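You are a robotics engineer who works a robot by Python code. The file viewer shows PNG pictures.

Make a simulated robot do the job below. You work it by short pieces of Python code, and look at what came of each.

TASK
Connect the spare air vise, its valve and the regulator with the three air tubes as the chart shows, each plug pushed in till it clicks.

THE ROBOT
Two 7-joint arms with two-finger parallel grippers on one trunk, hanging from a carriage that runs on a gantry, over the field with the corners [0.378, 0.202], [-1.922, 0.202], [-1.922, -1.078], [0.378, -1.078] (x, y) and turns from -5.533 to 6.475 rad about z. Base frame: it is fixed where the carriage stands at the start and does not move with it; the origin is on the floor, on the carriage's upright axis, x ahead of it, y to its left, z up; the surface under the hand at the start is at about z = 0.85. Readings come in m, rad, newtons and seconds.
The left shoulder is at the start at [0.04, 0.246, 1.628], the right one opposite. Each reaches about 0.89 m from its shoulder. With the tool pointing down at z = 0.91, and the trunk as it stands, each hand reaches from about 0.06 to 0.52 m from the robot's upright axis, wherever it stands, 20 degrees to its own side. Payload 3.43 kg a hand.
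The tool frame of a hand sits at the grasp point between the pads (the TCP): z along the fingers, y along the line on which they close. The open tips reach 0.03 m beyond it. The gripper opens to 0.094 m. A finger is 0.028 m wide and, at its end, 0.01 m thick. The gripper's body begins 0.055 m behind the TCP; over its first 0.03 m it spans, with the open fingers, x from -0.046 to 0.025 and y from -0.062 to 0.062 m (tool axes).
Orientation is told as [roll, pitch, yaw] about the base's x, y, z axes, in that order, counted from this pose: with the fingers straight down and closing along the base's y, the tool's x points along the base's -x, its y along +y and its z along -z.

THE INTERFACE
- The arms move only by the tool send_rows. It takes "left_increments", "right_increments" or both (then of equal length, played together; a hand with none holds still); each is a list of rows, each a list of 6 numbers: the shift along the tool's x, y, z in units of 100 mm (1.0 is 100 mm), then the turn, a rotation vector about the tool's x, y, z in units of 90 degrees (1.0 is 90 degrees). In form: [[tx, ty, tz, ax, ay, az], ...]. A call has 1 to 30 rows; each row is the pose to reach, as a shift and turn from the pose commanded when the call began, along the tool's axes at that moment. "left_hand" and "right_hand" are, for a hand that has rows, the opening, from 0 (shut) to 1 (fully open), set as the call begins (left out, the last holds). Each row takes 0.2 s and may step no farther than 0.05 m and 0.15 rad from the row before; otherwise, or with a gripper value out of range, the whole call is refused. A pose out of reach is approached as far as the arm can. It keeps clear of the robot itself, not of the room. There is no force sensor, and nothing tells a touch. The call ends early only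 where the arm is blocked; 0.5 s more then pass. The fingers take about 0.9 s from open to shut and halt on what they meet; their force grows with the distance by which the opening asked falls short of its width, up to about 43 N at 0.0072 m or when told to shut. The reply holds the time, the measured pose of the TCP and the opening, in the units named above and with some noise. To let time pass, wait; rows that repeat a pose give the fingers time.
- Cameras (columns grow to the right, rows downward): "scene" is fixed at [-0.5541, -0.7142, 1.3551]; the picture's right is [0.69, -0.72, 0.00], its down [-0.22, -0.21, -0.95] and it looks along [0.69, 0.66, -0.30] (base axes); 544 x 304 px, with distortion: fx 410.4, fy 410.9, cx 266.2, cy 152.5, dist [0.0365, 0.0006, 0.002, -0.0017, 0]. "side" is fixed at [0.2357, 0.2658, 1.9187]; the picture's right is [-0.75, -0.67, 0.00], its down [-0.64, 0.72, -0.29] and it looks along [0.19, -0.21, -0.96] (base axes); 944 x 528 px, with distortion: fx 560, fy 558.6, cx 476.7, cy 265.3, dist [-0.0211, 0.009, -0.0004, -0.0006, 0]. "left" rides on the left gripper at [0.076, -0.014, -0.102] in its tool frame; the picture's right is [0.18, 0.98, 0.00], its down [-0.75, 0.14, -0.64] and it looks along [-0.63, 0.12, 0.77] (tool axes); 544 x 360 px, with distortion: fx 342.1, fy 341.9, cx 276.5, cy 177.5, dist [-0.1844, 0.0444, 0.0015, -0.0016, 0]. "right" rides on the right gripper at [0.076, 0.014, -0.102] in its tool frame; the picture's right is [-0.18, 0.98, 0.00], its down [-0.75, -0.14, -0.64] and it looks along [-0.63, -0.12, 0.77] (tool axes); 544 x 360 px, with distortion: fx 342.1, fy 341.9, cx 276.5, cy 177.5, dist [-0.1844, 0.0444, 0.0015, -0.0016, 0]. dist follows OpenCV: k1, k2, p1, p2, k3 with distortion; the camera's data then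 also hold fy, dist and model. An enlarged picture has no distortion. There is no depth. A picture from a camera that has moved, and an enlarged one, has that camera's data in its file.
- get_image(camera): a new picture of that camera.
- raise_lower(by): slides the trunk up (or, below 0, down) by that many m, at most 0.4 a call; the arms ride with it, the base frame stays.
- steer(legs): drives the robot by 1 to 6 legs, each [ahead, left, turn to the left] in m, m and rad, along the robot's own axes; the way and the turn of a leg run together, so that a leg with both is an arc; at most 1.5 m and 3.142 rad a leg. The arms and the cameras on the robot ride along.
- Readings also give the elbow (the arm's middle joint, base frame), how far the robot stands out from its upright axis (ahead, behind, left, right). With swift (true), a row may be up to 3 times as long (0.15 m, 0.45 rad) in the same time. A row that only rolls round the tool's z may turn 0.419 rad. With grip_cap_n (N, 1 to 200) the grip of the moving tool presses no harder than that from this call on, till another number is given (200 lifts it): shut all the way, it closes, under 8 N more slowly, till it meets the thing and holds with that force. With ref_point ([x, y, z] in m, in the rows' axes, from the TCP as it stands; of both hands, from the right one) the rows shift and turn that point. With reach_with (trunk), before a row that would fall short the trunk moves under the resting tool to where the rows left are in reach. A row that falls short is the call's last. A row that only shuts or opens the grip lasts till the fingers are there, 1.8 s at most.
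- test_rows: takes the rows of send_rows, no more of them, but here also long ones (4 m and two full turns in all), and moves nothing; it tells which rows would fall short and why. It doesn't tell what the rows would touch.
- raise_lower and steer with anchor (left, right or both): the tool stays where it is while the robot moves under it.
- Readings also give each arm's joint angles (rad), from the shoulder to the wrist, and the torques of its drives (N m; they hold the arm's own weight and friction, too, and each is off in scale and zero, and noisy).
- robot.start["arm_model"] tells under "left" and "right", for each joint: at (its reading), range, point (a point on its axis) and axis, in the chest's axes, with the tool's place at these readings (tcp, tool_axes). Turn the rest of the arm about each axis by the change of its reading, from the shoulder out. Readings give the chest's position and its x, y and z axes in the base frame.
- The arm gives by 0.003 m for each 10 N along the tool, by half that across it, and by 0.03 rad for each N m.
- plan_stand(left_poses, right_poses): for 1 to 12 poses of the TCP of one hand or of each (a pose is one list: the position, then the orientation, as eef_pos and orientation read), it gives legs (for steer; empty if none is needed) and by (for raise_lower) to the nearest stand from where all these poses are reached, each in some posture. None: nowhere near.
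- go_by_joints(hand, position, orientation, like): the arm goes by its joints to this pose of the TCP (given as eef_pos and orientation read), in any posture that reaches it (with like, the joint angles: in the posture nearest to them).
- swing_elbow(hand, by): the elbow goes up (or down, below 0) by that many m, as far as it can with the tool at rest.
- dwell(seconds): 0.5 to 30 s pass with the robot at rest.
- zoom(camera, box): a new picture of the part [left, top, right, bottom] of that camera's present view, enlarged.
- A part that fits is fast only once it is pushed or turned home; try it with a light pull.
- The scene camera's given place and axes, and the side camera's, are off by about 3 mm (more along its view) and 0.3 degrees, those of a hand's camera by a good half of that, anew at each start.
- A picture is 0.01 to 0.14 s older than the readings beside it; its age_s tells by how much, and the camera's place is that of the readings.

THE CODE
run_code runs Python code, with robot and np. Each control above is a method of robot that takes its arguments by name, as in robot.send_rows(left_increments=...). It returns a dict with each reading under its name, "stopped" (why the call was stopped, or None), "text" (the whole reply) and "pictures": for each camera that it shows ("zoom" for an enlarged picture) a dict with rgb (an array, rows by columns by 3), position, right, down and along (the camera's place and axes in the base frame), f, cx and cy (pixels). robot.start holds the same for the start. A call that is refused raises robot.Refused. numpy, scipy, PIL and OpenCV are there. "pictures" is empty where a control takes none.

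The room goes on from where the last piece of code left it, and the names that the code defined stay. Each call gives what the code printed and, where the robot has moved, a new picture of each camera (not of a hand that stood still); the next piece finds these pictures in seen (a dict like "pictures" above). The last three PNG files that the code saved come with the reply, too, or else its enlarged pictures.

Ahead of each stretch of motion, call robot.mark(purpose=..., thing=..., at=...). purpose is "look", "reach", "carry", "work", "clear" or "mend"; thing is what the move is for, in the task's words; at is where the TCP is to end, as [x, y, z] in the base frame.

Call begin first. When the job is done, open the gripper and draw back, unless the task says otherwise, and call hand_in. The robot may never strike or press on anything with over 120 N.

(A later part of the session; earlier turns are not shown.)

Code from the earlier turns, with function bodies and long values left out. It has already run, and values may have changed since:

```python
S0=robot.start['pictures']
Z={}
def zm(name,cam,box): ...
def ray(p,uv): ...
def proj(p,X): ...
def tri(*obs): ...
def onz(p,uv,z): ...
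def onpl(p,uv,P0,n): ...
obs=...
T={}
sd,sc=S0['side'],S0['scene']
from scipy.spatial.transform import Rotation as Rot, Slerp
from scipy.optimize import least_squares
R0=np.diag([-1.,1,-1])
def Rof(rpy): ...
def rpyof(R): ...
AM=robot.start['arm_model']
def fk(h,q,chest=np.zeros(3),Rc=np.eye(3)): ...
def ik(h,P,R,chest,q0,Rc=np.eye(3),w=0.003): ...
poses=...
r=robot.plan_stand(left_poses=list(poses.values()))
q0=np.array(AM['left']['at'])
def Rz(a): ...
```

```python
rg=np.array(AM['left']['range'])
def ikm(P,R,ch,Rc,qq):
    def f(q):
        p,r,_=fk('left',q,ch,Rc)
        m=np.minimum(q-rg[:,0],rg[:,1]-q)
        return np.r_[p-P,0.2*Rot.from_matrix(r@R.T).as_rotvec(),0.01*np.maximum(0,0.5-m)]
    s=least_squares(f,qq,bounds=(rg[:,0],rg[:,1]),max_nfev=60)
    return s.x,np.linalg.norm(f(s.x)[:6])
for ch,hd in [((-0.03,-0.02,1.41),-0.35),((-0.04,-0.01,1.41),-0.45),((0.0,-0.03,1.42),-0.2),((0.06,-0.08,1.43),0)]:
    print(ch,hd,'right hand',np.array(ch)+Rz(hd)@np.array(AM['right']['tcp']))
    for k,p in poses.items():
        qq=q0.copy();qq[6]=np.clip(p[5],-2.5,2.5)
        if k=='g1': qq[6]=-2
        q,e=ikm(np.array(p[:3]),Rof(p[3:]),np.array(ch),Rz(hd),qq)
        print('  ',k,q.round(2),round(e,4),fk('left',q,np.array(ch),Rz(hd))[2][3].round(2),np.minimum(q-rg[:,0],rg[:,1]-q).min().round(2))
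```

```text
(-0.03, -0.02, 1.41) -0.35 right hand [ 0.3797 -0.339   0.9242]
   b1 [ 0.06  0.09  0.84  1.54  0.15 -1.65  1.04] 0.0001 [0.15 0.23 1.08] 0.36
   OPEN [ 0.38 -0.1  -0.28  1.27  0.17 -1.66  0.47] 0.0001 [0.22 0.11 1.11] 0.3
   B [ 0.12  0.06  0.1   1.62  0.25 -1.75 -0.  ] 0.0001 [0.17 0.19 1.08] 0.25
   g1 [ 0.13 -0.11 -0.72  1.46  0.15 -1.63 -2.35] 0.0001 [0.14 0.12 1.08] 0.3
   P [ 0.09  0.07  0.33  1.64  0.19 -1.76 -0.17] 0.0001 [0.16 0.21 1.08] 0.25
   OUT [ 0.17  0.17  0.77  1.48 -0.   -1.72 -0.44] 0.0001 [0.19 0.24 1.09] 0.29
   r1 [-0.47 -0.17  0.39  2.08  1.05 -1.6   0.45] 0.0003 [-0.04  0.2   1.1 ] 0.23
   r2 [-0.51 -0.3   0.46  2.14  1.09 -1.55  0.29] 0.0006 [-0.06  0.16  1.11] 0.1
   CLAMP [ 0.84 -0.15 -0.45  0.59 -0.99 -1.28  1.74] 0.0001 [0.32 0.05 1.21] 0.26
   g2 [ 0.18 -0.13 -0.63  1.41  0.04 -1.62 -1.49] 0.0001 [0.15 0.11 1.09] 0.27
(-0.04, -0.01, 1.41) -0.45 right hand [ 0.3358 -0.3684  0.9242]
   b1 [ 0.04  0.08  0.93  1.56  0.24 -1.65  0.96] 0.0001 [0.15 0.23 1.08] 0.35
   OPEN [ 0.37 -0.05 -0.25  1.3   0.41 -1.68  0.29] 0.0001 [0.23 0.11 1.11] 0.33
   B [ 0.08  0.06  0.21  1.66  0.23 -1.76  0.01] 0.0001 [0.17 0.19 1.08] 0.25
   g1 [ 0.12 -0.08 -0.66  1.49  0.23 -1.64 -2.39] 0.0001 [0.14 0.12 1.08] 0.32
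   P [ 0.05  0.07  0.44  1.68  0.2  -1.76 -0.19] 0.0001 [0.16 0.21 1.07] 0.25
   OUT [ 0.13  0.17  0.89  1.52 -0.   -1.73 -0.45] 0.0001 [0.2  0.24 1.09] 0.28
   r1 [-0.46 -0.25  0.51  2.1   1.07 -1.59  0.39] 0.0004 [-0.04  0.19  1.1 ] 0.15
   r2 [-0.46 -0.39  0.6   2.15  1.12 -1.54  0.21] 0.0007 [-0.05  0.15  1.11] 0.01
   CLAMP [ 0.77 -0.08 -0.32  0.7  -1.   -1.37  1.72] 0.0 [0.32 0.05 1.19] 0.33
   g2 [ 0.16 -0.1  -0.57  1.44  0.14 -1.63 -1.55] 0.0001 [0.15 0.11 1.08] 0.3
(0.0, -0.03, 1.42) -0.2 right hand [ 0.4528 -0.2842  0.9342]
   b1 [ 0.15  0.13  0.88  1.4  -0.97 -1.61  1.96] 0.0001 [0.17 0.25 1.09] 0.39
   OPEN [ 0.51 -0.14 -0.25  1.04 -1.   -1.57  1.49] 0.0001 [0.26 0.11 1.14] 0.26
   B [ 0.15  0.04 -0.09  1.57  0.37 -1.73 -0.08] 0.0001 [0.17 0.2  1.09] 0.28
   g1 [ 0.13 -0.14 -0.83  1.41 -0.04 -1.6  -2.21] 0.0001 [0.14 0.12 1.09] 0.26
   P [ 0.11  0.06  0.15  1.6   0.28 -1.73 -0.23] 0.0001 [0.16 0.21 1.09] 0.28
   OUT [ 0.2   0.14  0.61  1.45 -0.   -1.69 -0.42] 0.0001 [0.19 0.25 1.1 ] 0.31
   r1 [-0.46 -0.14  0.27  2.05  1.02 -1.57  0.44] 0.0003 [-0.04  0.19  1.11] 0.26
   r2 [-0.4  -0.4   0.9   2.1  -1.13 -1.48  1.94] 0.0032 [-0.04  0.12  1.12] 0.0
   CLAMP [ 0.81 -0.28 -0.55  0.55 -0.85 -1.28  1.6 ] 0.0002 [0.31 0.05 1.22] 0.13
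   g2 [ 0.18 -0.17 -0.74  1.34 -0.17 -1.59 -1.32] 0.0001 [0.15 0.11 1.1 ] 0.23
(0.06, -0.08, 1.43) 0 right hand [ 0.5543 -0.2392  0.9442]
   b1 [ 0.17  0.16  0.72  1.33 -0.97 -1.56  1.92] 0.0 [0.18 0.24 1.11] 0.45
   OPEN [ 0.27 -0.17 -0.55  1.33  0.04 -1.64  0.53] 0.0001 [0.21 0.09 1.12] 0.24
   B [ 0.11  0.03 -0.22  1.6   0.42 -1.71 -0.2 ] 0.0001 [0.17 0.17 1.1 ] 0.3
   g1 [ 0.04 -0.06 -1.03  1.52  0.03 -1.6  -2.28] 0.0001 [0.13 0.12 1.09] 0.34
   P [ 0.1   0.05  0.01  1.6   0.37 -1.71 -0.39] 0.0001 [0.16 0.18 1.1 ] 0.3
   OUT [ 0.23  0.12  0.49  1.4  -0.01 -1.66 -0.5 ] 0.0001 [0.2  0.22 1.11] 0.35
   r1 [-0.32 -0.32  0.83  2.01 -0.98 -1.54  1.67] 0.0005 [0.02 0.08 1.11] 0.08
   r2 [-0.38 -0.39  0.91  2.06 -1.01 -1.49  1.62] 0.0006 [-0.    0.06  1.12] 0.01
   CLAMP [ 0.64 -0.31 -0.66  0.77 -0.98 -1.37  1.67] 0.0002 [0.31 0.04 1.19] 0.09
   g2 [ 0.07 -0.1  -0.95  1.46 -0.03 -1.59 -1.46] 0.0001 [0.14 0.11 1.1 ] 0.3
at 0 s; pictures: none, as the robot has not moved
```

```python
def ikbest(P,R,ch,Rc,q7):
    best=None
    for s in ([0.2,0.1,0,1.4,0,-1.6],[-0.4,0.2,0.3,1.8,0.5,-1.4],[-0.4,0.2,0.6,1.8,-0.5,-1.4]):
        q,e=ikm(P,R,ch,Rc,np.r_[s,q7])
        m=np.minimum(q-rg[:,0],rg[:,1]-q).min()
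        sc_=m-100*e
        if best is None or sc_>best[0]: best=(sc_,q,e,m)
    return best[1:]
for ch,hd in [((0.13,-0.10,1.52),0),((0.08,-0.06,1.50),-0.25),((0.10,-0.12,1.50),0)]:
    print(ch,hd,'right hand',np.array(ch)+Rz(hd)@np.array(AM['right']['tcp']))
    for k,p in poses.items():
        q7=np.clip(p[5],-2.5,2.5) if k!='g1' else -2
        q,e,m=ikbest(np.array(p[:3]),Rof(p[3:]),np.array(ch),Rz(hd),q7)
        print('  ',k,q.round(2),round(e,4),fk('left',q,np.array(ch),Rz(hd))[2][3].round(2),m.round(2))
```

```text
(0.13, -0.1, 1.52) 0 right hand [ 0.6243 -0.2592  1.0342]
   b1 [-0.02  0.18  0.67  1.24 -0.58 -1.29  1.57] 0.0 [0.19 0.23 1.19] 0.58
   OPEN [ 0.32  0.03 -0.71  1.18 -0.98 -1.3   1.64] 0.0 [0.3  0.13 1.21] 0.43
   B [-0.04  0.1  -0.01  1.52 -0.78 -1.43  0.79] 0.0 [0.19 0.18 1.18] 0.5
   g1 [ 0.09  0.04 -1.19  1.36 -0.42 -1.33 -1.68] 0.0 [0.21 0.13 1.18] 0.44
   P [-0.04  0.1   0.24  1.49 -0.81 -1.42  0.57] 0.0 [0.19 0.19 1.18] 0.5
   OUT [ 0.09  0.16  0.63  1.27 -0.5  -1.42 -0.15] 0.0 [0.23 0.22 1.19] 0.56
   r1 [-0.66  0.1   0.46  1.77 -0.77 -1.06  1.95] 0.0 [-0.01  0.19  1.24] 0.49
   r2 [-0.75  0.06  0.48  1.8  -0.73 -1.    1.89] 0.0001 [-0.04  0.18  1.25] 0.4
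   CLAMP [ 0.53 -0.18 -0.96  0.84 -0.9  -1.14  1.79] 0.0002 [0.35 0.06 1.25] 0.22
   g2 [ 0.14  0.02 -1.14  1.3  -0.55 -1.31 -0.78] 0.0 [0.23 0.12 1.19] 0.42
(0.08, -0.06, 1.5) -0.25 right hand [ 0.5195 -0.3365  1.0142]
   b1 [-0.1   0.11  0.94  1.37 -0.73 -1.35  1.72] 0.0 [0.18 0.23 1.17] 0.52
   OPEN [ 0.27  0.03 -0.41  1.24 -0.98 -1.41  1.61] 0.0 [0.29 0.14 1.18] 0.43
   B [-0.06  0.05  0.24  1.58 -0.97 -1.5   0.98] 0.0 [0.2  0.19 1.16] 0.45
   g1 [ 0.28  0.03 -1.1   1.28 -0.97 -1.25 -1.01] 0.0 [0.28 0.12 1.18] 0.43
   P [-0.07  0.03  0.51  1.57 -0.98 -1.5   0.72] 0.0001 [0.19 0.19 1.16] 0.43
   OUT [ 0.03  0.1   0.91  1.42 -0.57 -1.5  -0.09] 0.0 [0.22 0.22 1.17] 0.5
   r1 [-0.78  0.05  0.51  1.87 -0.81 -1.03  2.21] 0.0001 [-0.02  0.25  1.24] 0.37
   r2 [-0.88  0.01  0.5   1.91 -0.72 -0.97  2.12] 0.0001 [-0.05  0.25  1.26] 0.27
   CLAMP [ 0.59 -0.09 -0.78  0.84 -0.99 -1.16  1.92] 0.0001 [0.37 0.07 1.23] 0.31
   g2 [ 0.31  0.02 -1.04  1.23 -0.97 -1.23 -0.23] 0.0 [0.29 0.12 1.18] 0.43
(0.1, -0.12, 1.5) 0 right hand [ 0.5943 -0.2792  1.0142]
   b1 [ 0.07  0.21  0.68  1.18 -0.54 -1.34  1.51] 0.0 [0.19 0.22 1.18] 0.61
   OPEN [ 0.31 -0.01 -0.54  1.2  -0.98 -1.39  1.5 ] 0.0001 [0.27 0.11 1.19] 0.39
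   B [ 0.06  0.08  0.09  1.45 -0.97 -1.48  0.88] 0.0 [0.19 0.16 1.16] 0.48
   g1 [ 0.06  0.07 -1.06  1.44 -0.5  -1.39 -1.73] 0.0 [0.18 0.12 1.16] 0.47
   P [ 0.06  0.1   0.31  1.43 -0.92 -1.48  0.6 ] 0.0 [0.19 0.17 1.17] 0.5
   OUT [ 0.18  0.19  0.63  1.21 -0.42 -1.46 -0.23] 0.0 [0.22 0.21 1.18] 0.55
   r1 [-0.55  0.09  0.56  1.76 -0.98 -1.14  2.05] 0.0 [-0.01  0.17  1.2 ] 0.49
   r2 [-0.66  0.09  0.56  1.81 -0.94 -1.07  2.03] 0.0 [-0.05  0.17  1.22] 0.49
   CLAMP [ 0.56 -0.16 -0.87  0.85 -0.98 -1.18  1.78] 0.0001 [0.33 0.05 1.23] 0.24
   g2 [ 0.25  0.04 -1.1   1.31 -0.94 -1.27 -0.43] 0.0 [0.24 0.11 1.17] 0.44
at 0 s; pictures: none, as the robot has not moved
```

```python
robot.mark(purpose='reach',thing='blue air tube, first plug',at=[0.464,0.412,0.883])
r=robot.steer(legs=[[0.059,-0.076,-0.35]],anchor='left');print(r['text'])
if not r['stopped']:
    r=robot.raise_lower(by=-0.13);print(r['text'])
```

```text
time: 0.5
left_eef_pos: [0.5083, 0.2809, 1.1734]
left_orientation: [0.0, -0.002, 0.002]
left_width: 0.0938
left_joint angles: [0.272, -0.058, 0.244, 1.543, -0.494, -1.826, 0.26]
left_joint torques: [20.74, 0.35, -0.6, 6.96, -0.08, -0.03, -0.24]
left_elbow: [0.1593, 0.2353, 1.3093]
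right_eef_pos: [0.4947, -0.1597, 1.1424]
right_orientation: [0.0, -0.001, 0.0]
right_width: 0.0941
right_joint angles: [0.208, -0.033, -0.202, 1.527, 0.054, -1.737, 0.15]
right_joint torques: [12.58, -2.75, -0.04, 9.73, -0.17, -0.07, 0.16]
right_elbow: [0.1384, -0.2276, 1.3042]
trunk travel left (down, up): [-0.781, 0.0]
robot x, y, heading: [-0.0016, -0.001, -0.002]
stands out: [0.556, 0.094, 0.348, 0.305]
chest position: [0.0011, -0.0008, 1.6293]
chest axes: [[1.0, 0.0, 0.0], [0.0, 1.0, 0.0], [0.0, 0.0, 1.0]]
cut short: leg 1
time: 2.6
left_eef_pos: [0.509, 0.2816, 1.0436]
left_orientation: [0.0, -0.002, 0.002]
left_width: 0.0938
left_joint angles: [0.272, -0.058, 0.244, 1.546, -0.49, -1.827, 0.255]
left_joint torques: [20.01, 0.4, -0.9, 6.79, -0.11, 0.0, -0.18]
left_elbow: [0.1589, 0.2323, 1.1801]
right_eef_pos: [0.4937, -0.16, 1.0142]
right_orientation: [0.0, -0.001, 0.0]
right_width: 0.0941
right_joint angles: [0.208, -0.033, -0.201, 1.527, 0.052, -1.737, 0.154]
right_joint torques: [13.41, -2.44, 0.19, 9.79, -0.19, 0.04, 0.21]
right_elbow: [0.1387, -0.229, 1.175]
trunk travel left (down, up): [-0.651, 0.13]
robot x, y, heading: [-0.0016, -0.001, -0.002]
stands out: [0.556, 0.094, 0.348, 0.305]
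chest position: [0.0006, 0.0013, 1.4977]
chest axes: [[1.0, 0.0, 0.0001], [0.0, 1.0, 0.0], [-0.0001, 0.0, 1.0]]
at 3 s; pictures: scene, right, left, side
```

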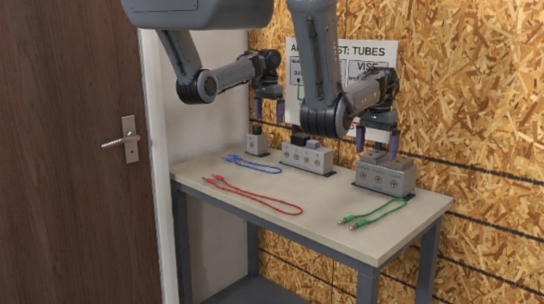

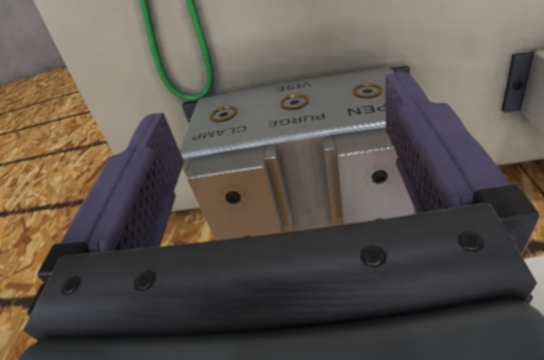

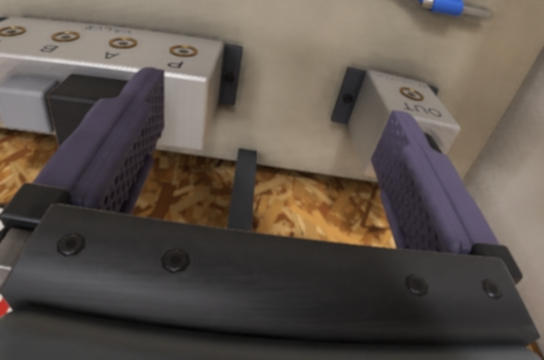

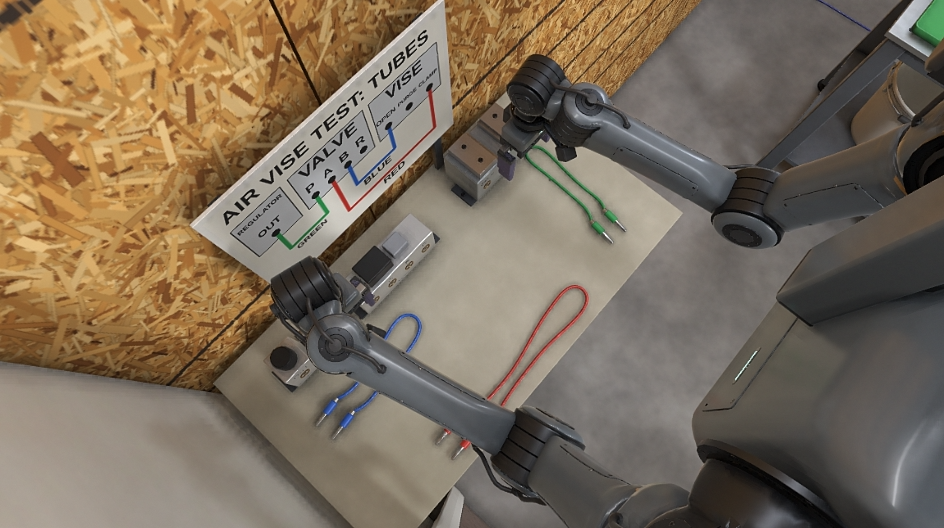

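```python
for i in range(4):
    r=robot.get_image(camera='left');p=r['pictures']['left']
    print(r.get('time'),r.get('left_eef_pos'),r.get('left_orientation'),p['position'],p['along'],p['right'])
print(r.keys())
zm('L1_valve','left',[30,10,210,130]);zm('L1_out','left',[360,0,510,110]);zm('R1_vise','right',[200,50,400,180]);
```

```text
None None None [0.4336 0.2667 1.1463] [ 0.6312  0.1186 -0.7665] [-0.185   0.9828 -0.0002]
None None None [0.4336 0.2667 1.1463] [ 0.6312  0.1186 -0.7665] [-0.185   0.9828 -0.0002]
None None None [0.4336 0.2667 1.1463] [ 0.6312  0.1186 -0.7665] [-0.185   0.9828 -0.0002]
None None None [0.4336 0.2667 1.1463] [ 0.6312  0.1186 -0.7665] [-0.185   0.9828 -0.0002]
dict_keys(['stopped', 'text', 'taken', 'pictures'])
L1_valve {'position': array([0.4336, 0.2667, 1.1463]), 'right': array([-0.185 ,  0.9828, -0.0002]), 'down': array([0.7532, 0.1419, 0.6423]), 'along': array([ 0.6312,  0.1186, -0.7665]), 'f': 829.4, 'cx': 700.7, 'cy': 474.9, 'age_s': 0.027} (358, 544, 3)
L1_out {'position': array([0.4336, 0.2667, 1.1463]), 'right': array([-0.185 ,  0.9828, -0.0002]), 'down': array([0.7532, 0.1419, 0.6423]), 'along': array([ 0.6312,  0.1186, -0.7665]), 'f': 878.8, 'cx': -189.5, 'cy': 535.3, 'age_s': 0.027} (358, 544, 3)
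R1_vise {'position': array([ 0.4182, -0.1452,  1.1165]), 'right': array([ 0.1846,  0.9828, -0.0007]), 'down': array([ 0.7532, -0.141 ,  0.6425]), 'along': array([ 0.6314, -0.1191, -0.7663]), 'f': 886.2, 'cx': 205.3, 'cy': 350.7, 'age_s': 0.019} (358, 544, 3)
at 3 s; pictures: 027_zoom.png, 028_zoom.png, 029_zoom.png
```

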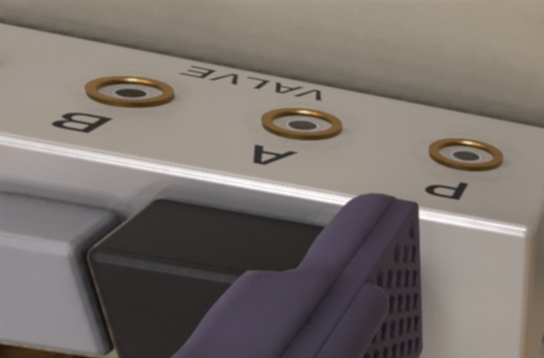

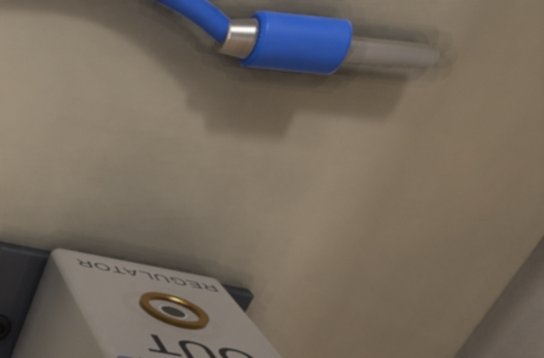

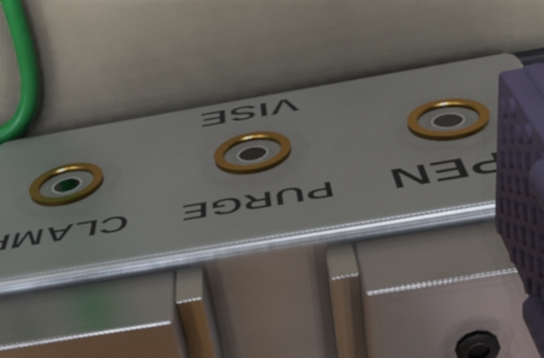

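```python
for k,p in seen.items(): print(k,p['position'],p['along'])
zm('sc_fingR','scene',[335,110,425,170]);zm('sc_fingL','scene',[225,80,315,130]);
zm('side_r2','side',[400,380,560,470]);
```

```text
scene [-0.5541 -0.7142  1.3551] [ 0.6896  0.6583 -0.3018]
right [ 0.4182 -0.1452  1.1165] [ 0.6314 -0.1191 -0.7663]
left [0.4336 0.2667 1.1463] [ 0.6312  0.1186 -0.7665]
side [0.2357 0.2658 1.9187] [ 0.1901 -0.2135 -0.9583]
sc_fingR {'position': array([-0.5541, -0.7142,  1.3551]), 'right': array([ 0.6905, -0.7233,  0.    ]), 'down': array([-0.2183, -0.2084, -0.9534]), 'along': array([ 0.6896,  0.6583, -0.3018]), 'f': 2102.8, 'cx': -309.8, 'cy': 217.6, 'age_s': 0.035} (307, 544, 3)
sc_fingL {'position': array([-0.5541, -0.7142,  1.3551]), 'right': array([ 0.6905, -0.7233,  0.    ]), 'down': array([-0.2183, -0.2084, -0.9534]), 'along': array([ 0.6896,  0.6583, -0.3018]), 'f': 2481.4, 'cx': 248.9, 'cy': 440.5, 'age_s': 0.035} (307, 544, 3)
side_r2 {'position': array([0.2357, 0.2658, 1.9187]), 'right': array([-0.7469, -0.665 ,  0.    ]), 'down': array([-0.6372,  0.7157, -0.2859]), 'along': array([ 0.1901, -0.2135, -0.9583]), 'f': 3221.8, 'cx': 452.5, 'cy': -662.3, 'age_s': 0.041} (523, 944, 3)
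at 3 s; pictures: 030_zoom.png, 031_zoom.png, 032_zoom.png
```

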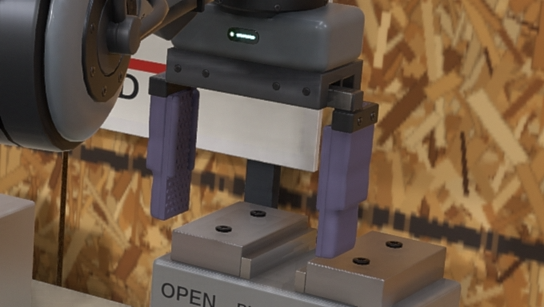

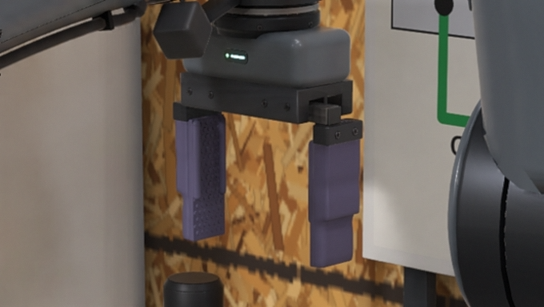

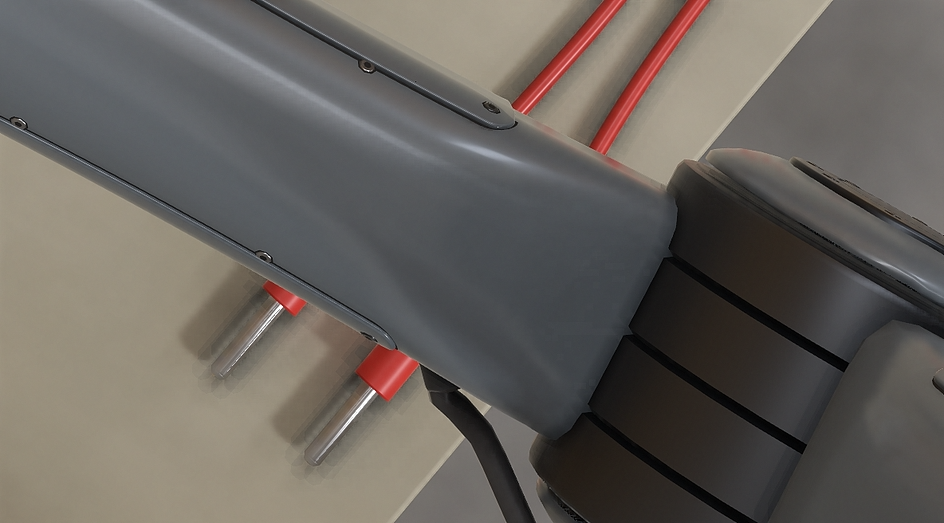

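```python
zm('Lf1','left',[20,50,220,230]);zm('Lf2','left',[340,90,540,270]);
```

```text
Lf1 {'position': array([0.4336, 0.2667, 1.1463]), 'right': array([-0.185 ,  0.9828, -0.0002]), 'down': array([0.7532, 0.1419, 0.6423]), 'along': array([ 0.6312,  0.1186, -0.7665]), 'f': 595.4, 'cx': 577.9, 'cy': 256.5, 'age_s': 0.027} (358, 544, 3)
Lf2 {'position': array([0.4336, 0.2667, 1.1463]), 'right': array([-0.185 ,  0.9828, -0.0002]), 'down': array([0.7532, 0.1419, 0.6423]), 'along': array([ 0.6312,  0.1186, -0.7665]), 'f': 591.8, 'cx': -31.1, 'cy': 175.1, 'age_s': 0.027} (358, 544, 3)
at 3 s; pictures: 033_zoom.png, 034_zoom.png
```

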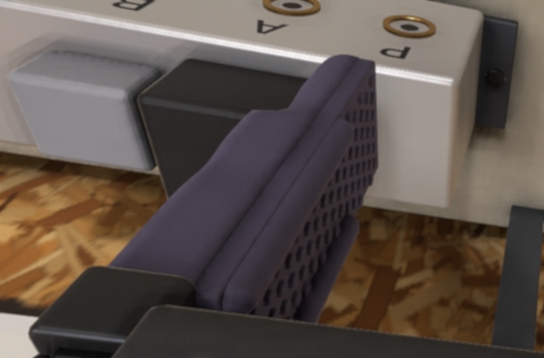

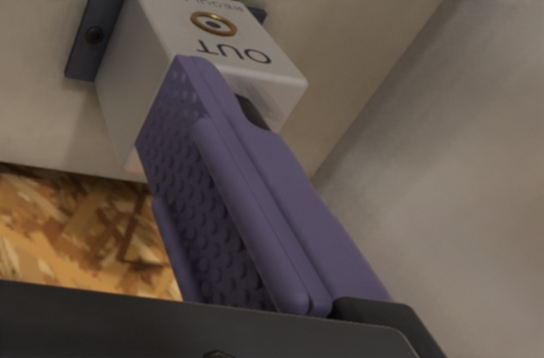

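```python
# nominal camera in tool frame
Rt=Rof([0,-0.002,0.002]);Pt=np.array([0.509,0.2816,1.0436])
p=Z['Lf1']
CAM={'position':np.array([0.076,-0.014,-0.102]),'right':Rt.T@p['right'],'down':Rt.T@p['down'],'along':Rt.T@p['along']}
print(CAM)
def intool(p):
    q=dict(p);q.update(CAM);return q
for nm,pts,y in [('Lf1',[(375,62),(378,168),(352,122),(360,222),(252,305)],-0.047),('Lf2',[(177,56),(135,146),(190,127),(151,200),(280,305)],0.047)]:
    for uv in pts: print(nm,uv,onpl(intool(Z[nm]),uv,[0,y,0],np.array([0,1.,0])))
for uv in [(440,56),(346,48),(252,42),(225,37)]: print(onz(Z['L1_out'],uv,0.8575))
for k,nm,uv in [('B','L1_valve',(129,93)),('A','L1_valve',(302,125)),('P','L1_valve',(466,156)),('OUT','L1_out',(173,312)),('OPEN','R1_vise',(448,121)),('PURGE','R1_vise',(253,154)),('CLAMP','R1_vise',(66,185))]:
    print(k,onz(Z[nm],uv,0.897),tri((Z[nm],uv),(Z[obs[k][0][0]],obs[k][0][1])))
print(onz(Z['side_r2'],(217,374),0.8572),onz(Z['side_r2'],(282,301),0.8572),onz(Z['side_r2'],(310,463),0.8572),onz(Z['side_r2'],(375,385),0.8572))
```

```text
{'position': array([ 0.076, -0.014, -0.102]), 'right': array([ 0.183 ,  0.9832, -0.0002]), 'down': array([-0.7548,  0.1404, -0.6408]), 'along': array([-0.6299,  0.1173,  0.7678])}
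Lf1 (375, 62) [ 0.0202 -0.047   0.0203]
Lf1 (378, 168) [-0.0058 -0.047   0.0199]
Lf1 (352, 122) [ 0.0153 -0.047   0.0028]
Lf1 (360, 222) [-0.01  -0.047  0.004]
Lf1 (252, 305) [ 0.0122 -0.047  -0.0443]
Lf2 (177, 56) [0.018  0.047  0.0238]
Lf2 (135, 146) [-0.0095  0.047   0.0242]
Lf2 (190, 127) [0.0115 0.047  0.0037]
Lf2 (151, 200) [-0.0107  0.047   0.0041]
Lf2 (280, 305) [ 0.0118  0.047  -0.0445]
[0.4563 0.4594 0.8575]
[0.4595 0.431  0.8575]
[0.4632 0.4032 0.8575]
[0.4634 0.3948 0.8575]
B [0.5303 0.1202 0.897 ] (array([0.5283, 0.1225, 0.8988]), [0.0015, 0.0015])
A [0.5303 0.1673 0.897 ] (array([0.5286, 0.1689, 0.8984]), [0.0014, 0.0014])
P [0.5305 0.214  0.897 ] (array([0.529 , 0.2152, 0.8979]), [0.0014, 0.0014])
OUT [0.5311 0.3975 0.897 ] (array([0.5311, 0.3993, 0.8951]), [0.001, 0.001])
OPEN [ 0.5327 -0.1013  0.897 ] (array([ 0.5317, -0.1002,  0.8974]), [0.0014, 0.0014])
PURGE [ 0.5327 -0.1536  0.897 ] (array([ 0.5313, -0.1525,  0.8978]), [0.0014, 0.0014])
CLAMP [ 0.5325 -0.2064  0.897 ] (array([ 0.5303, -0.2046,  0.8988]), [0.0016, 0.0016])
[0.2759 0.3318 0.8572] [0.2755 0.3021 0.8572] [0.2363 0.3319 0.8572] [0.2366 0.3013 0.8572]
at 3 s; pictures: none, as the robot has not moved
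```

```python
from scipy.interpolate import BSpline
CMD={'left':[np.array([0.5088,0.281,1.0435]),Rof([0,0,0])],'right':[np.array([0.4943,-0.1596,1.0135]),Rof([0,0,0])]}
YAW={'left':0.0,'right':0.0}
LOG=[]
def rows_for(h,Ps,Rs):
    P0,Rr=CMD[h]
    return [list(map(float,np.r_[Rr.T@(P-P0)/0.1,Rot.from_matrix(Rr.T@R).as_rotvec()/(np.pi/2)])) for P,R in zip(Ps,Rs)]
def ease(n,a=0.25):
    t=(np.arange(n)+0.5)/n;v=np.minimum(1,np.minimum(t,1-t)/a);s=np.cumsum(v);return s/s[-1]
def path(h,pts,yaw=None,n=None,turn=(0,1),vmax=0.04,wmax=0.14,pitch=0.0,roll=0.0):
    C=np.array([CMD[h][0]]+[np.array(p,float) for p in pts]);k=min(3,len(C)-1)
    kn=np.r_[np.zeros(k),np.linspace(0,1,len(C)-k+1),np.ones(k)]
    u=np.linspace(0,1,400);X=BSpline(kn,C,k)(u);L=np.r_[0,np.cumsum(np.linalg.norm(np.diff(X,axis=0),axis=1))]
    y0=YAW[h];y1=y0 if yaw is None else yaw
    r0,p0=rpyof(CMD[h][1])[:2]
    for N in ([n] if n else range(2,61)):
        s=ease(N);Ps=np.array([np.interp(s*L[-1],L,X[:,i]) for i in range(3)]).T
        w=np.clip((s-turn[0])/(turn[1]-turn[0]),0,1);ys=y0+(y1-y0)*w
        if np.linalg.norm(np.diff(np.r_[[C[0]],Ps],axis=0),axis=1).max()<=vmax and np.abs(np.diff(np.r_[y0,ys])).max()<=wmax: break
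    return Ps,[Rof([r0+(roll-r0)*b,p0+(pitch-p0)*b,y]) for y,b in zip(ys,w)],ys
def show(r,h='left'):
    P=np.array(r[h+'_eef_pos'])
    print('t',r['time'],'stopped',r['stopped'],'pos',P,'err mm',((P-CMD[h][0])*1000).round(1),'ori',r[h+'_orientation'],'w',r[h+'_width'])
    print('  q',r[h+'_joint angles'],'tau',r[h+'_joint torques'],'elbow',r[h+'_elbow'],'chest',r['chest position'])
    extra=[l for l in r['text'].split('\n') if l.split(':')[0] not in r]
    if extra: print('  ',extra)
def go(pa,hand=None,h='left',test=False,**kw):
    Ps,Rs,ys=pa
    for i in range(0,len(Ps),30):
        rows=rows_for(h,Ps[i:i+30],Rs[i:i+30])
        a={h+'_increments':rows}
        if hand is not None: a[h+'_hand']=hand
        if test:
            print(len(Ps),robot.test_rows(**{h+'_increments':rows})['text']);return
        r=robot.send_rows(**a,**kw)
        j=min(i+30,len(Ps))-1
        CMD[h]=[np.array(Ps[j]),Rs[j]];YAW[h]=ys[j];LOG.append((CMD[h][0].copy(),ys[j],r));show(r,h)
        if r['stopped']: break
    return r
yb=np.radians(96.5)
pa=path('left',[[0.47,0.35,1.03],[0.4625,0.411,0.99],[0.4625,0.411,0.925]],yaw=yb,turn=(0,0.9))
go(pa,test=True)
robot.mark(purpose='reach',thing='blue air tube, first plug',at=[0.4625,0.411,0.882])
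r=go(pa,hand=0.32)
```

```text
18 every row is in reach
t 6.7 stopped None pos [0.4624 0.4117 0.9238] err mm [-0.1  0.7 -1.2] ori [0.001, 0.002, 1.683] w 0.0295
  q [0.19, 0.052, 0.349, 1.3, 0.194, -1.494, 1.136] tau [18.67, 3.2, 0.06, 6.94, -0.09, -0.12, -0.17] elbow [0.132, 0.2748, 1.1723] chest [0.0005, 0.0013, 1.4977]
at 7 s; pictures: scene, left, side
```

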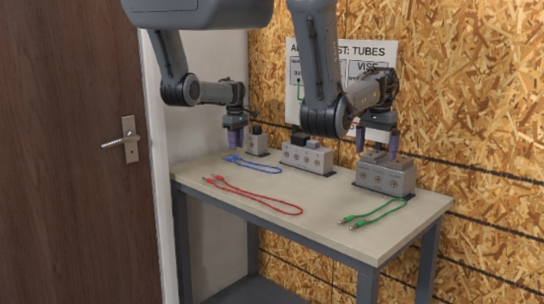

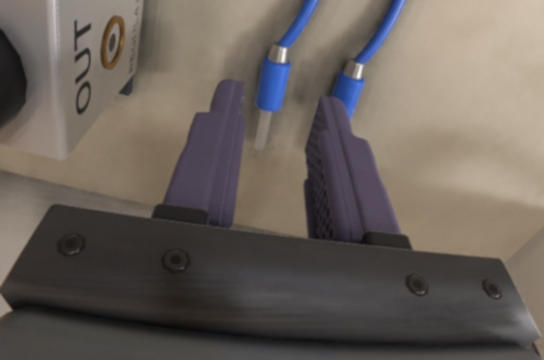

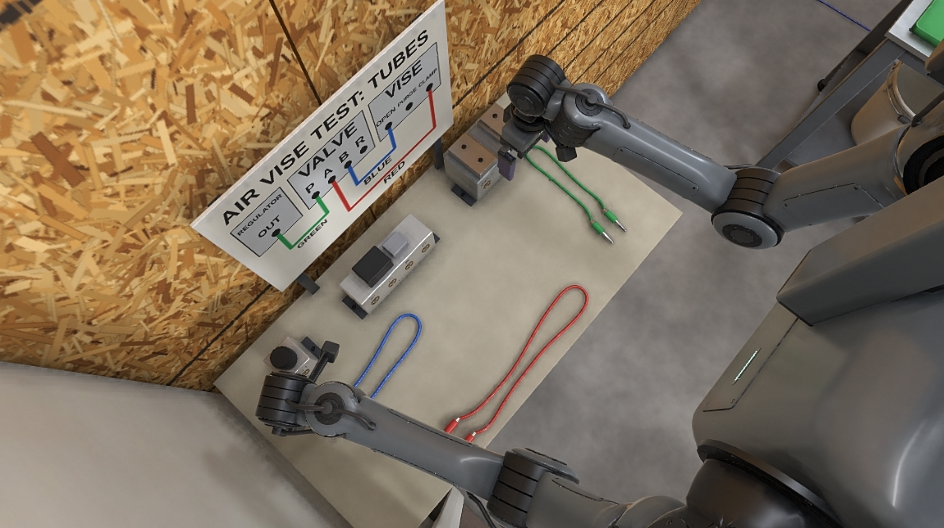

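```python
zm('L2_plug','left',[200,20,400,170]);zm('L2_out','left',[40,0,190,100]);zm('sc_pre','scene',[200,125,290,175]);
```

```text
L2_plug {'position': array([0.4854, 0.3377, 1.0268]), 'right': array([-0.956 , -0.2934, -0.0006]), 'down': array([-0.2256,  0.7339,  0.6407]), 'along': array([-0.1876,  0.6127, -0.7677]), 'f': 757.3, 'cx': 213.8, 'cy': 374.9, 'age_s': 0.032} (358, 544, 3)
L2_out {'position': array([0.4854, 0.3377, 1.0268]), 'right': array([-0.956 , -0.2934, -0.0006]), 'down': array([-0.2256,  0.7339,  0.6407]), 'along': array([-0.1876,  0.6127, -0.7677]), 'f': 958.8, 'cx': 780.2, 'cy': 580.5, 'age_s': 0.032} (358, 544, 3)
sc_pre {'position': array([-0.5541, -0.7142,  1.3551]), 'right': array([ 0.6905, -0.7233,  0.    ]), 'down': array([-0.2183, -0.2084, -0.9534]), 'along': array([ 0.6896,  0.6583, -0.3018]), 'f': 2483.6, 'cx': 400.0, 'cy': 168.7, 'age_s': 0.04} (307, 544, 3)
at 7 s; pictures: 038_zoom.png, 039_zoom.png, 040_zoom.png
```

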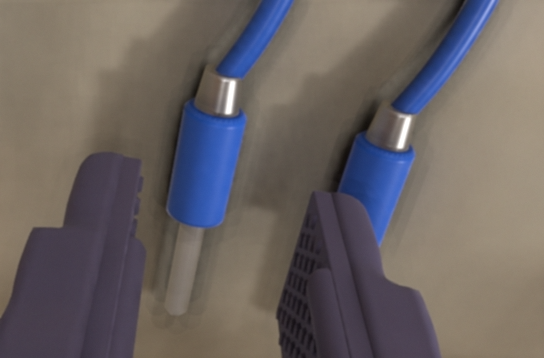

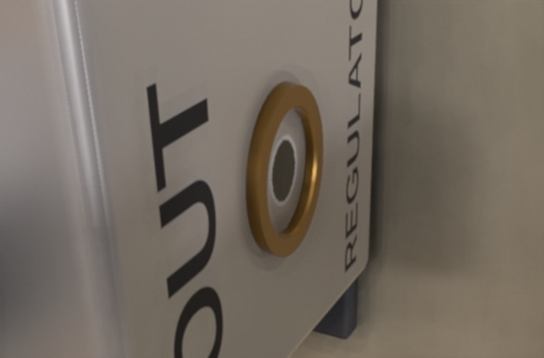

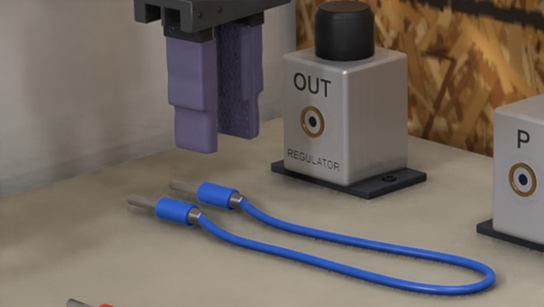

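```python
def hcam(p,P=None,R=None):
    if P is None: P,R=CMD['left']
    q=dict(p);q['position']=P+R@CAM['position']
    for a in ('right','down','along'): q[a]=R@CAM[a]
    return q
H={}
H['L2_plug']=hcam(Z['L2_plug']);H['L2_out']=hcam(Z['L2_out'])
P1=np.array([0.5088,0.281,1.0435])
for k in ('L1_out','L1_valve'): H[k]=hcam(Z[k],P1,Rof([0,0,0]))
print(H['L2_plug']['position'],Z['L2_plug']['position'])
P,R=CMD['left']
for nm,uv in [('tip',(176,310)),('front',(195.5,212.5)),('rear',(215.5,110)),('nutback',(222,72)),('b2rear',(386,143))]:
    X=onz(H['L2_plug'],uv,0.8575);print(nm,X,R.T@(X-P))
print('OUT',tri((H['L2_out'],(283.5,170.5)),(H['L1_out'],(173,312))))
print('front',tri((H['L2_plug'],(195.5,212.5)),(H['L1_out'],(345,48))))
for uv,y in [((139,160),-0.0148),((314,193),0.0148),((277,318),0.0148)]:
    print(onpl(intool(Z['L2_plug']),uv,[0,y,0],np.array([0,1.,0])),onz(intool(Z['L2_plug']),uv,0.029))
# finger tips seen by scene camera
for sy in(-1,1):
    for sx in(-1,1): print(sx,sy,proj(Z['sc_pre'],P+R@np.array([sx*0.014,sy*0.0248,0.03])),proj(Z['sc_pre'],P+R@np.array([sx*0.014,sy*0.0148,0.03])))
print(proj(Z['sc_pre'],T['OUT']),proj(Z['sc_pre'],T['b1back']))
```

```text
[0.485  0.3371 1.027 ] [0.4854 0.3377 1.0268]
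tip [0.4601 0.4533 0.8575] [-0.0423 -0.0024  0.0675]
front [0.4632 0.4236 0.8575] [-0.0125 -0.0021  0.0675]
rear [0.466  0.3978 0.8575] [ 0.0135 -0.002   0.0675]
nutback [0.4671 0.3893 0.8575] [ 0.022  -0.0021  0.0675]
b2rear [0.4259 0.3935 0.8575] [0.0132 0.0384 0.0675]
OUT (array([0.5129, 0.3711, 0.9476]), [0.0027, 0.0027])
front (array([0.4604, 0.4347, 0.8432]), [0.0035, 0.0035])
[ 0.0583 -0.0148 -0.0633] [ 0.0162 -0.0167  0.029 ]
[0.0188 0.0148 0.0222] [0.0157 0.0164 0.029 ]
[-0.0091  0.0148  0.0224] [-0.0136  0.0163  0.029 ]
-1 -1 [233.0393 128.1086] [222.8677 131.649 ]
1 -1 [266.1664 135.6654] [256.0502 139.2781]
-1 1 [181.6214 146.0055] [192.1856 142.3284]
1 1 [215.0182 153.9314] [225.5291 150.1778]
[316.4823 121.3335] [246.839  200.9417]
at 7 s; pictures: none, as the robot has not moved
```

```python
# observations: (zoom name, camera kind, view id, point, uv)
VIEW={'L1':(P1,Rof([0,0,0])),'R1':(np.array([0.494,-0.1598,1.0135]),Rof([0,0,0])),'L2':(CMD['left'][0].copy(),CMD['left'][1].copy())}
pr=Z['R1_vise'];RtR=Rof([0,-0.001,0])
CAMR={'position':np.array([0.076,0.014,-0.102]),**{a:RtR.T@pr[a] for a in('right','down','along')}}
OB=[]
for k,o in obs.items():
    for n,uv in o: OB.append((n,'scene' if n.startswith('sc') else 'side',None,k,uv,1.0 if k.isupper() else 3.0))
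for k,nm,uv in [('B','L1_valve',(129,93)),('A','L1_valve',(302,125)),('P','L1_valve',(466,156)),('OUT','L1_out',(173,312)),('b1tip','L1_out',(440,56)),('b1front','L1_out',(343,48)),('b1rear','L1_out',(252,42))]: OB.append((nm,'left','L1',k,uv,1.0 if k.isupper() else 3))
for k,nm,uv in [('OPEN','R1_vise',(448,121)),('PURGE','R1_vise',(253,154)),('CLAMP','R1_vise',(66,185))]: OB.append((nm,'right','R1',k,uv,1.0))
for k,nm,uv in [('OUT','L2_out',(283.5,170.5)),('b1tip','L2_plug',(176,312)),('b1front','L2_plug',(195.5,212.5)),('b1rear','L2_plug',(215.5,110)),('b1back','L2_plug',(222,72))]: OB.append((nm,'left','L2',k,uv,1.0 if k.isupper() else 3))
OB+= [('side_b','side',None,'b1front',(347,339),2.5),('side_b','side',None,'b1rear',(384,290),2.5)]
# finger tip corner (outer face, near finger) seen by the scene camera; tool-frame points
TOOLOB=[('sc_pre','scene','L2',np.array([-0.013,0.0248,0.03]),(175,146),2.5),('sc_pre','scene','L2',np.array([0.013,0.0158,0.03]),(217,150),2.5),
        ('sc_pre','scene','L2',np.array([0.013,-0.0248,0.03]),(258,135),2.5),
        ('sc_fingL','scene','L1',np.array([0.013,-0.047,0.03]),(311,263),2.5),('sc_fingL','scene','L1',np.array([-0.013,-0.057,0.03]),(353,259),2.5),
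        ('sc_fingR','scene','R1',np.array([0.013,-0.047,0.03]),(316,254),2.5),('sc_fingR','scene','R1',np.array([-0.013,-0.057,0.03]),(355,248),2.5)]
KINDS=['scene','side','left','right']
def camfix(p,kind,d,pose=None):
    q=dict(p)
    if kind in('left','right'):
        c=CAM if kind=='left' else CAMR;P,R=pose
        q['position']=P+R@c['position']
        for a in('right','down','along'): q[a]=R@c[a]
    M=np.array([q['right'],q['down'],q['along']]).T
    U,_,Vt=np.linalg.svd(M);M=U@Vt
    q['position']=np.array(q['position'])+M@d[:3]
    M=M@Rot.from_rotvec(d[3:6]).as_matrix()
    q['right'],q['down'],q['along']=M.T
    return q
def BA(verbose=True):
    names=sorted({o[3] for o in OB});vs=list(VIEW)
    X0=np.array([T.get(n,T.get(n[:2]+'back',T['B'])) for n in names])
    x0=np.r_[np.zeros(24+6*len(vs)),X0.ravel()]
    def un(x):
        D={k:x[6*i:6*i+6] for i,k in enumerate(KINDS)}
        V={v:(VIEW[v][0]+x[24+6*i:27+6*i],Rot.from_rotvec(x[27+6*i:30+6*i]).as_matrix()@VIEW[v][1]) for i,v in enumerate(vs)}
        return D,V,dict(zip(names,x[24+6*len(vs):].reshape(-1,3)))
    def f(x):
        D,V,X=un(x);res=[];cc={}
        def cam(n,k,v):
            if n not in cc: cc[n]=camfix(Z[n],k,D[k],V.get(v))
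            return cc[n]
        for n,k,v,pt,uv,s in OB: res+=list((proj(cam(n,k,v),X[pt])-uv)/s)
        for n,k,v,pt,uv,s in TOOLOB: res+=list((proj(cam(n,k,v),V[v][0]+V[v][1]@pt)-uv)/s)
        for k in KINDS:
            a=1 if k in('scene','side') else 0.6
            res+=list(D[k]/(a*np.array([.002,.002,.005,.004,.004,.004])))
        res+=list((x[24:24+6*len(vs)].reshape(-1,6)/np.array([.0008]*3+[.002]*3)).ravel())
        ps=[n for n in names if n.isupper()]
        zm_=np.mean([X[n][2] for n in ps]);res+=[(X[n][2]-zm_)/0.0003 for n in ps]
        pl=[n for n in names if not n.isupper()];zp=np.mean([X[n][2] for n in pl]);res+=[(X[n][2]-zp)/0.0006 for n in pl]
        return np.array(res)
    s=least_squares(f,x0,x_scale=0.002,loss='soft_l1',f_scale=2)
    D,V,X=un(s.x)
    if verbose:
        for k in KINDS: print(k,(D[k]*1000).round(1))
        for v in vs: print(v,((V[v][0]-VIEW[v][0])*1000).round(1))
        for n in names: print(n,X[n])
        rr=f(s.x);print('rms',np.sqrt(np.mean(rr[:2*len(OB)]**2)),'tool',rr[2*len(OB):2*len(OB)+2*len(TOOLOB)].round(1))
    return D,V,X
D,V,X=BA()
print(V['L2'][1].T@(X['b1front']-V['L2'][0]))
```

```text
scene [-0.1  0.7  0.4 -0.1  2.5  4.2]
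side [ 0.4 -0.2  0.1 -1.8  1.4  2.1]
left [-0.  -0.1  6.4 -0.9  0.3 -1.4]
right [ 0.4 -0.8  2.3  0.6  0.6 -0.3]
L1 [ 0.3 -0.3  0.3]
R1 [ 0.   0.  -0.2]
L2 [-0.2  0.3 -0. ]
A [0.5322 0.1692 0.8954]
B [0.5321 0.123  0.8954]
CLAMP [ 0.5319 -0.2058  0.8954]
OPEN [ 0.5319 -0.1019  0.8954]
OUT [0.5327 0.3962 0.8953]
P [0.5323 0.2152 0.8954]
PURGE [ 0.532  -0.1538  0.8954]
R [0.532  0.077  0.8954]
b1back [0.4662 0.3923 0.8572]
b1front [0.4623 0.4261 0.8573]
b1rear [0.4654 0.4007 0.8572]
b1tip [0.459  0.4556 0.8572]
b2back [0.4275 0.389  0.8572]
b2tip [0.4203 0.4516 0.8571]
g1back [ 0.3332 -0.1959  0.8572]
g1tip [ 0.2703 -0.187   0.8572]
g2back [ 0.3288 -0.2332  0.8571]
g2tip [ 0.2657 -0.2242  0.8572]
r1tip [0.2738 0.3329 0.8571]
r2tip [0.2345 0.3323 0.8571]
rms 0.335230364414832 tool [ 0.4 -0.  -0.2 -0.1  0.1 -0.1 -0.5  1.  -0.4  0.6 -0.3  0.3 -0.2 -0.1]
[-0.0146 -0.0017  0.0677]
at 7 s; pictures: none, as the robot has not moved
```

```python
G=np.array([0.4645,0.4067,0.8815])
robot.mark(purpose='reach',thing='blue air tube, first plug',at=list(G))
r=go(path('left',[[G[0],G[1],0.905],G],n=4))
def hold(n=1,h='left'): return (np.array([CMD[h][0]]*n),[CMD[h][1]]*n,np.array([YAW[h]]*n))
if not r['stopped']:
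    r=go(hold(1),hand=0.0)
zm('L3_plug','left',[200,70,380,230]);zm('sc_grip','scene',[200,135,290,185]);
```

```text
t 7.9 stopped None pos [0.4644 0.4071 0.8798] err mm [-0.1  0.4 -1.7] ori [0.001, 0.0, 1.683] w 0.0295
  q [0.23, 0.047, 0.368, 1.129, 0.185, -1.358, 1.133] tau [17.29, 2.65, 0.21, 6.4, -0.1, 0.08, -0.27] elbow [0.1464, 0.2741, 1.1769] chest [0.0004, 0.0013, 1.4978]
t 8.7 stopped None pos [0.4648 0.4072 0.8798] err mm [ 0.3  0.5 -1.7] ori [0.001, 0.0, 1.683] w 0.0122
  q [0.232, 0.049, 0.367, 1.127, 0.185, -1.358, 1.133] tau [17.02, 2.71, 0.23, 6.26, -0.13, 0.25, -0.3] elbow [0.1473, 0.2749, 1.1738] chest [0.0005, 0.0013, 1.4977]
L3_plug {'position': array([0.4882, 0.3333, 0.9834]), 'right': array([-0.9566, -0.2916,  0.0003]), 'down': array([-0.2233,  0.7332,  0.6423]), 'along': array([-0.1876,  0.6143, -0.7665]), 'f': 740.3, 'cx': 240.4, 'cy': 242.1, 'age_s': 0.043} (358, 544, 3)
sc_grip {'position': array([-0.5541, -0.7142,  1.3551]), 'right': array([ 0.6905, -0.7233,  0.    ]), 'down': array([-0.2183, -0.2084, -0.9534]), 'along': array([ 0.6896,  0.6583, -0.3018]), 'f': 2483.6, 'cx': 400.0, 'cy': 108.2, 'age_s': 0.017} (307, 544, 3)
at 9 s; pictures: scene, left, side, 043_zoom.png, 044_zoom.png
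```

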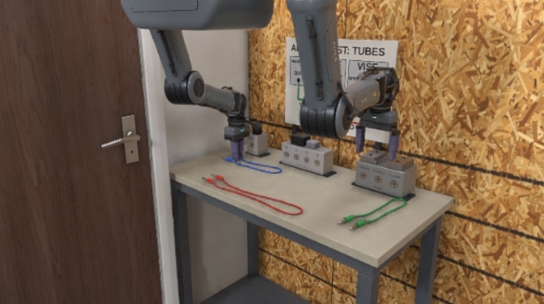

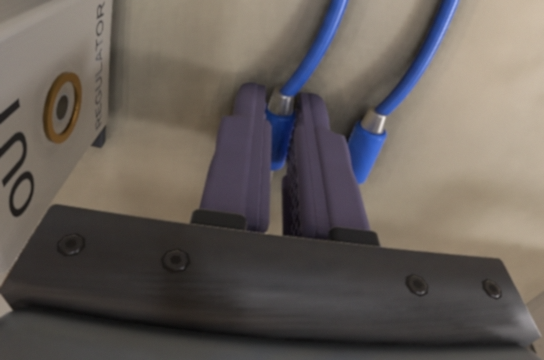

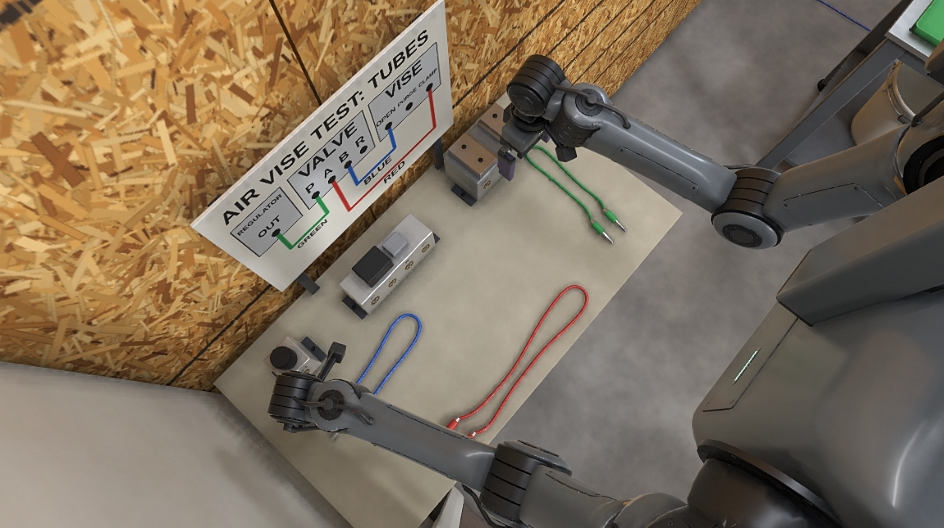

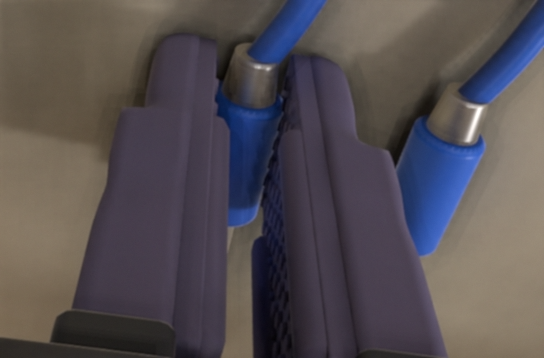

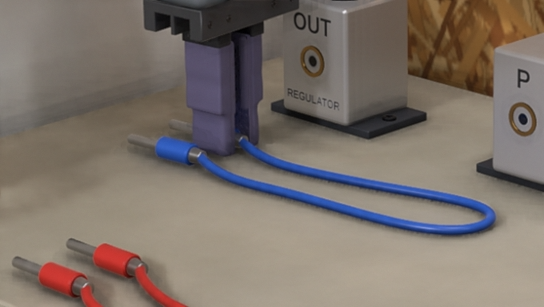

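```python
VIEW['L3']=(CMD['left'][0].copy(),CMD['left'][1].copy())
robot.mark(purpose='carry',thing='blue air tube, plug to vise port OPEN',at=[0.476,-0.102,0.921])
pa=path('left',[[0.4645,0.4067,0.96],[0.44,0.33,0.99],[0.40,0.22,0.97],[0.385,0.141,0.94]],yaw=0.35,turn=(0.15,1))
go(pa,test=True)
r=go(pa)
if not r['stopped'] and r['left_width']>0.008:
    r=robot.steer(legs=[[0.059,-0.076,-0.35]]);print(r['text'])
```

```text
15 every row is in reach
t 12.1 stopped None pos [0.3845 0.1419 0.939 ] err mm [-0.5  0.9 -1. ] ori [0.005, 0.001, 0.353] w 0.0122
  q [-0.091, 0.028, -0.271, 1.676, -0.133, -1.585, 0.757] tau [11.05, -2.1, 0.11, 7.42, -0.16, -0.14, -0.26] elbow [0.041, 0.2463, 1.1559] chest [0.0006, 0.0013, 1.4977]
time: 13.8
left_eef_pos: [0.4543, -0.083, 0.9403]
left_orientation: [0.003, 0.0, 0.006]
left_width: 0.0122
left_joint angles: [-0.093, 0.026, -0.271, 1.677, -0.133, -1.585, 0.757]
left_joint torques: [12.81, -1.56, 0.05, 6.93, -0.03, -0.09, -0.2]
left_elbow: [0.1663, 0.1366, 1.1592]
right_eef_pos: [0.4553, -0.4027, 1.0106]
right_orientation: [0.0, 0.0, -0.348]
right_width: 0.0941
right_joint angles: [0.206, -0.033, -0.201, 1.527, 0.051, -1.737, 0.154]
right_joint torques: [13.34, -2.1, 0.46, 9.21, -0.13, -0.06, 0.21]
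right_elbow: [0.0983, -0.3493, 1.173]
trunk travel left (down, up): [-0.651, 0.13]
robot x, y, heading: [0.0486, -0.0849, -0.347]
stands out: [0.54, 0.094, 0.307, 0.306]
chest position: [0.046, -0.0841, 1.4978]
chest axes: [[0.9405, -0.3399, 0.0], [0.3399, 0.9405, -0.0003], [0.0001, 0.0002, 1.0]]
at 14 s; pictures: scene, right, left, side
```

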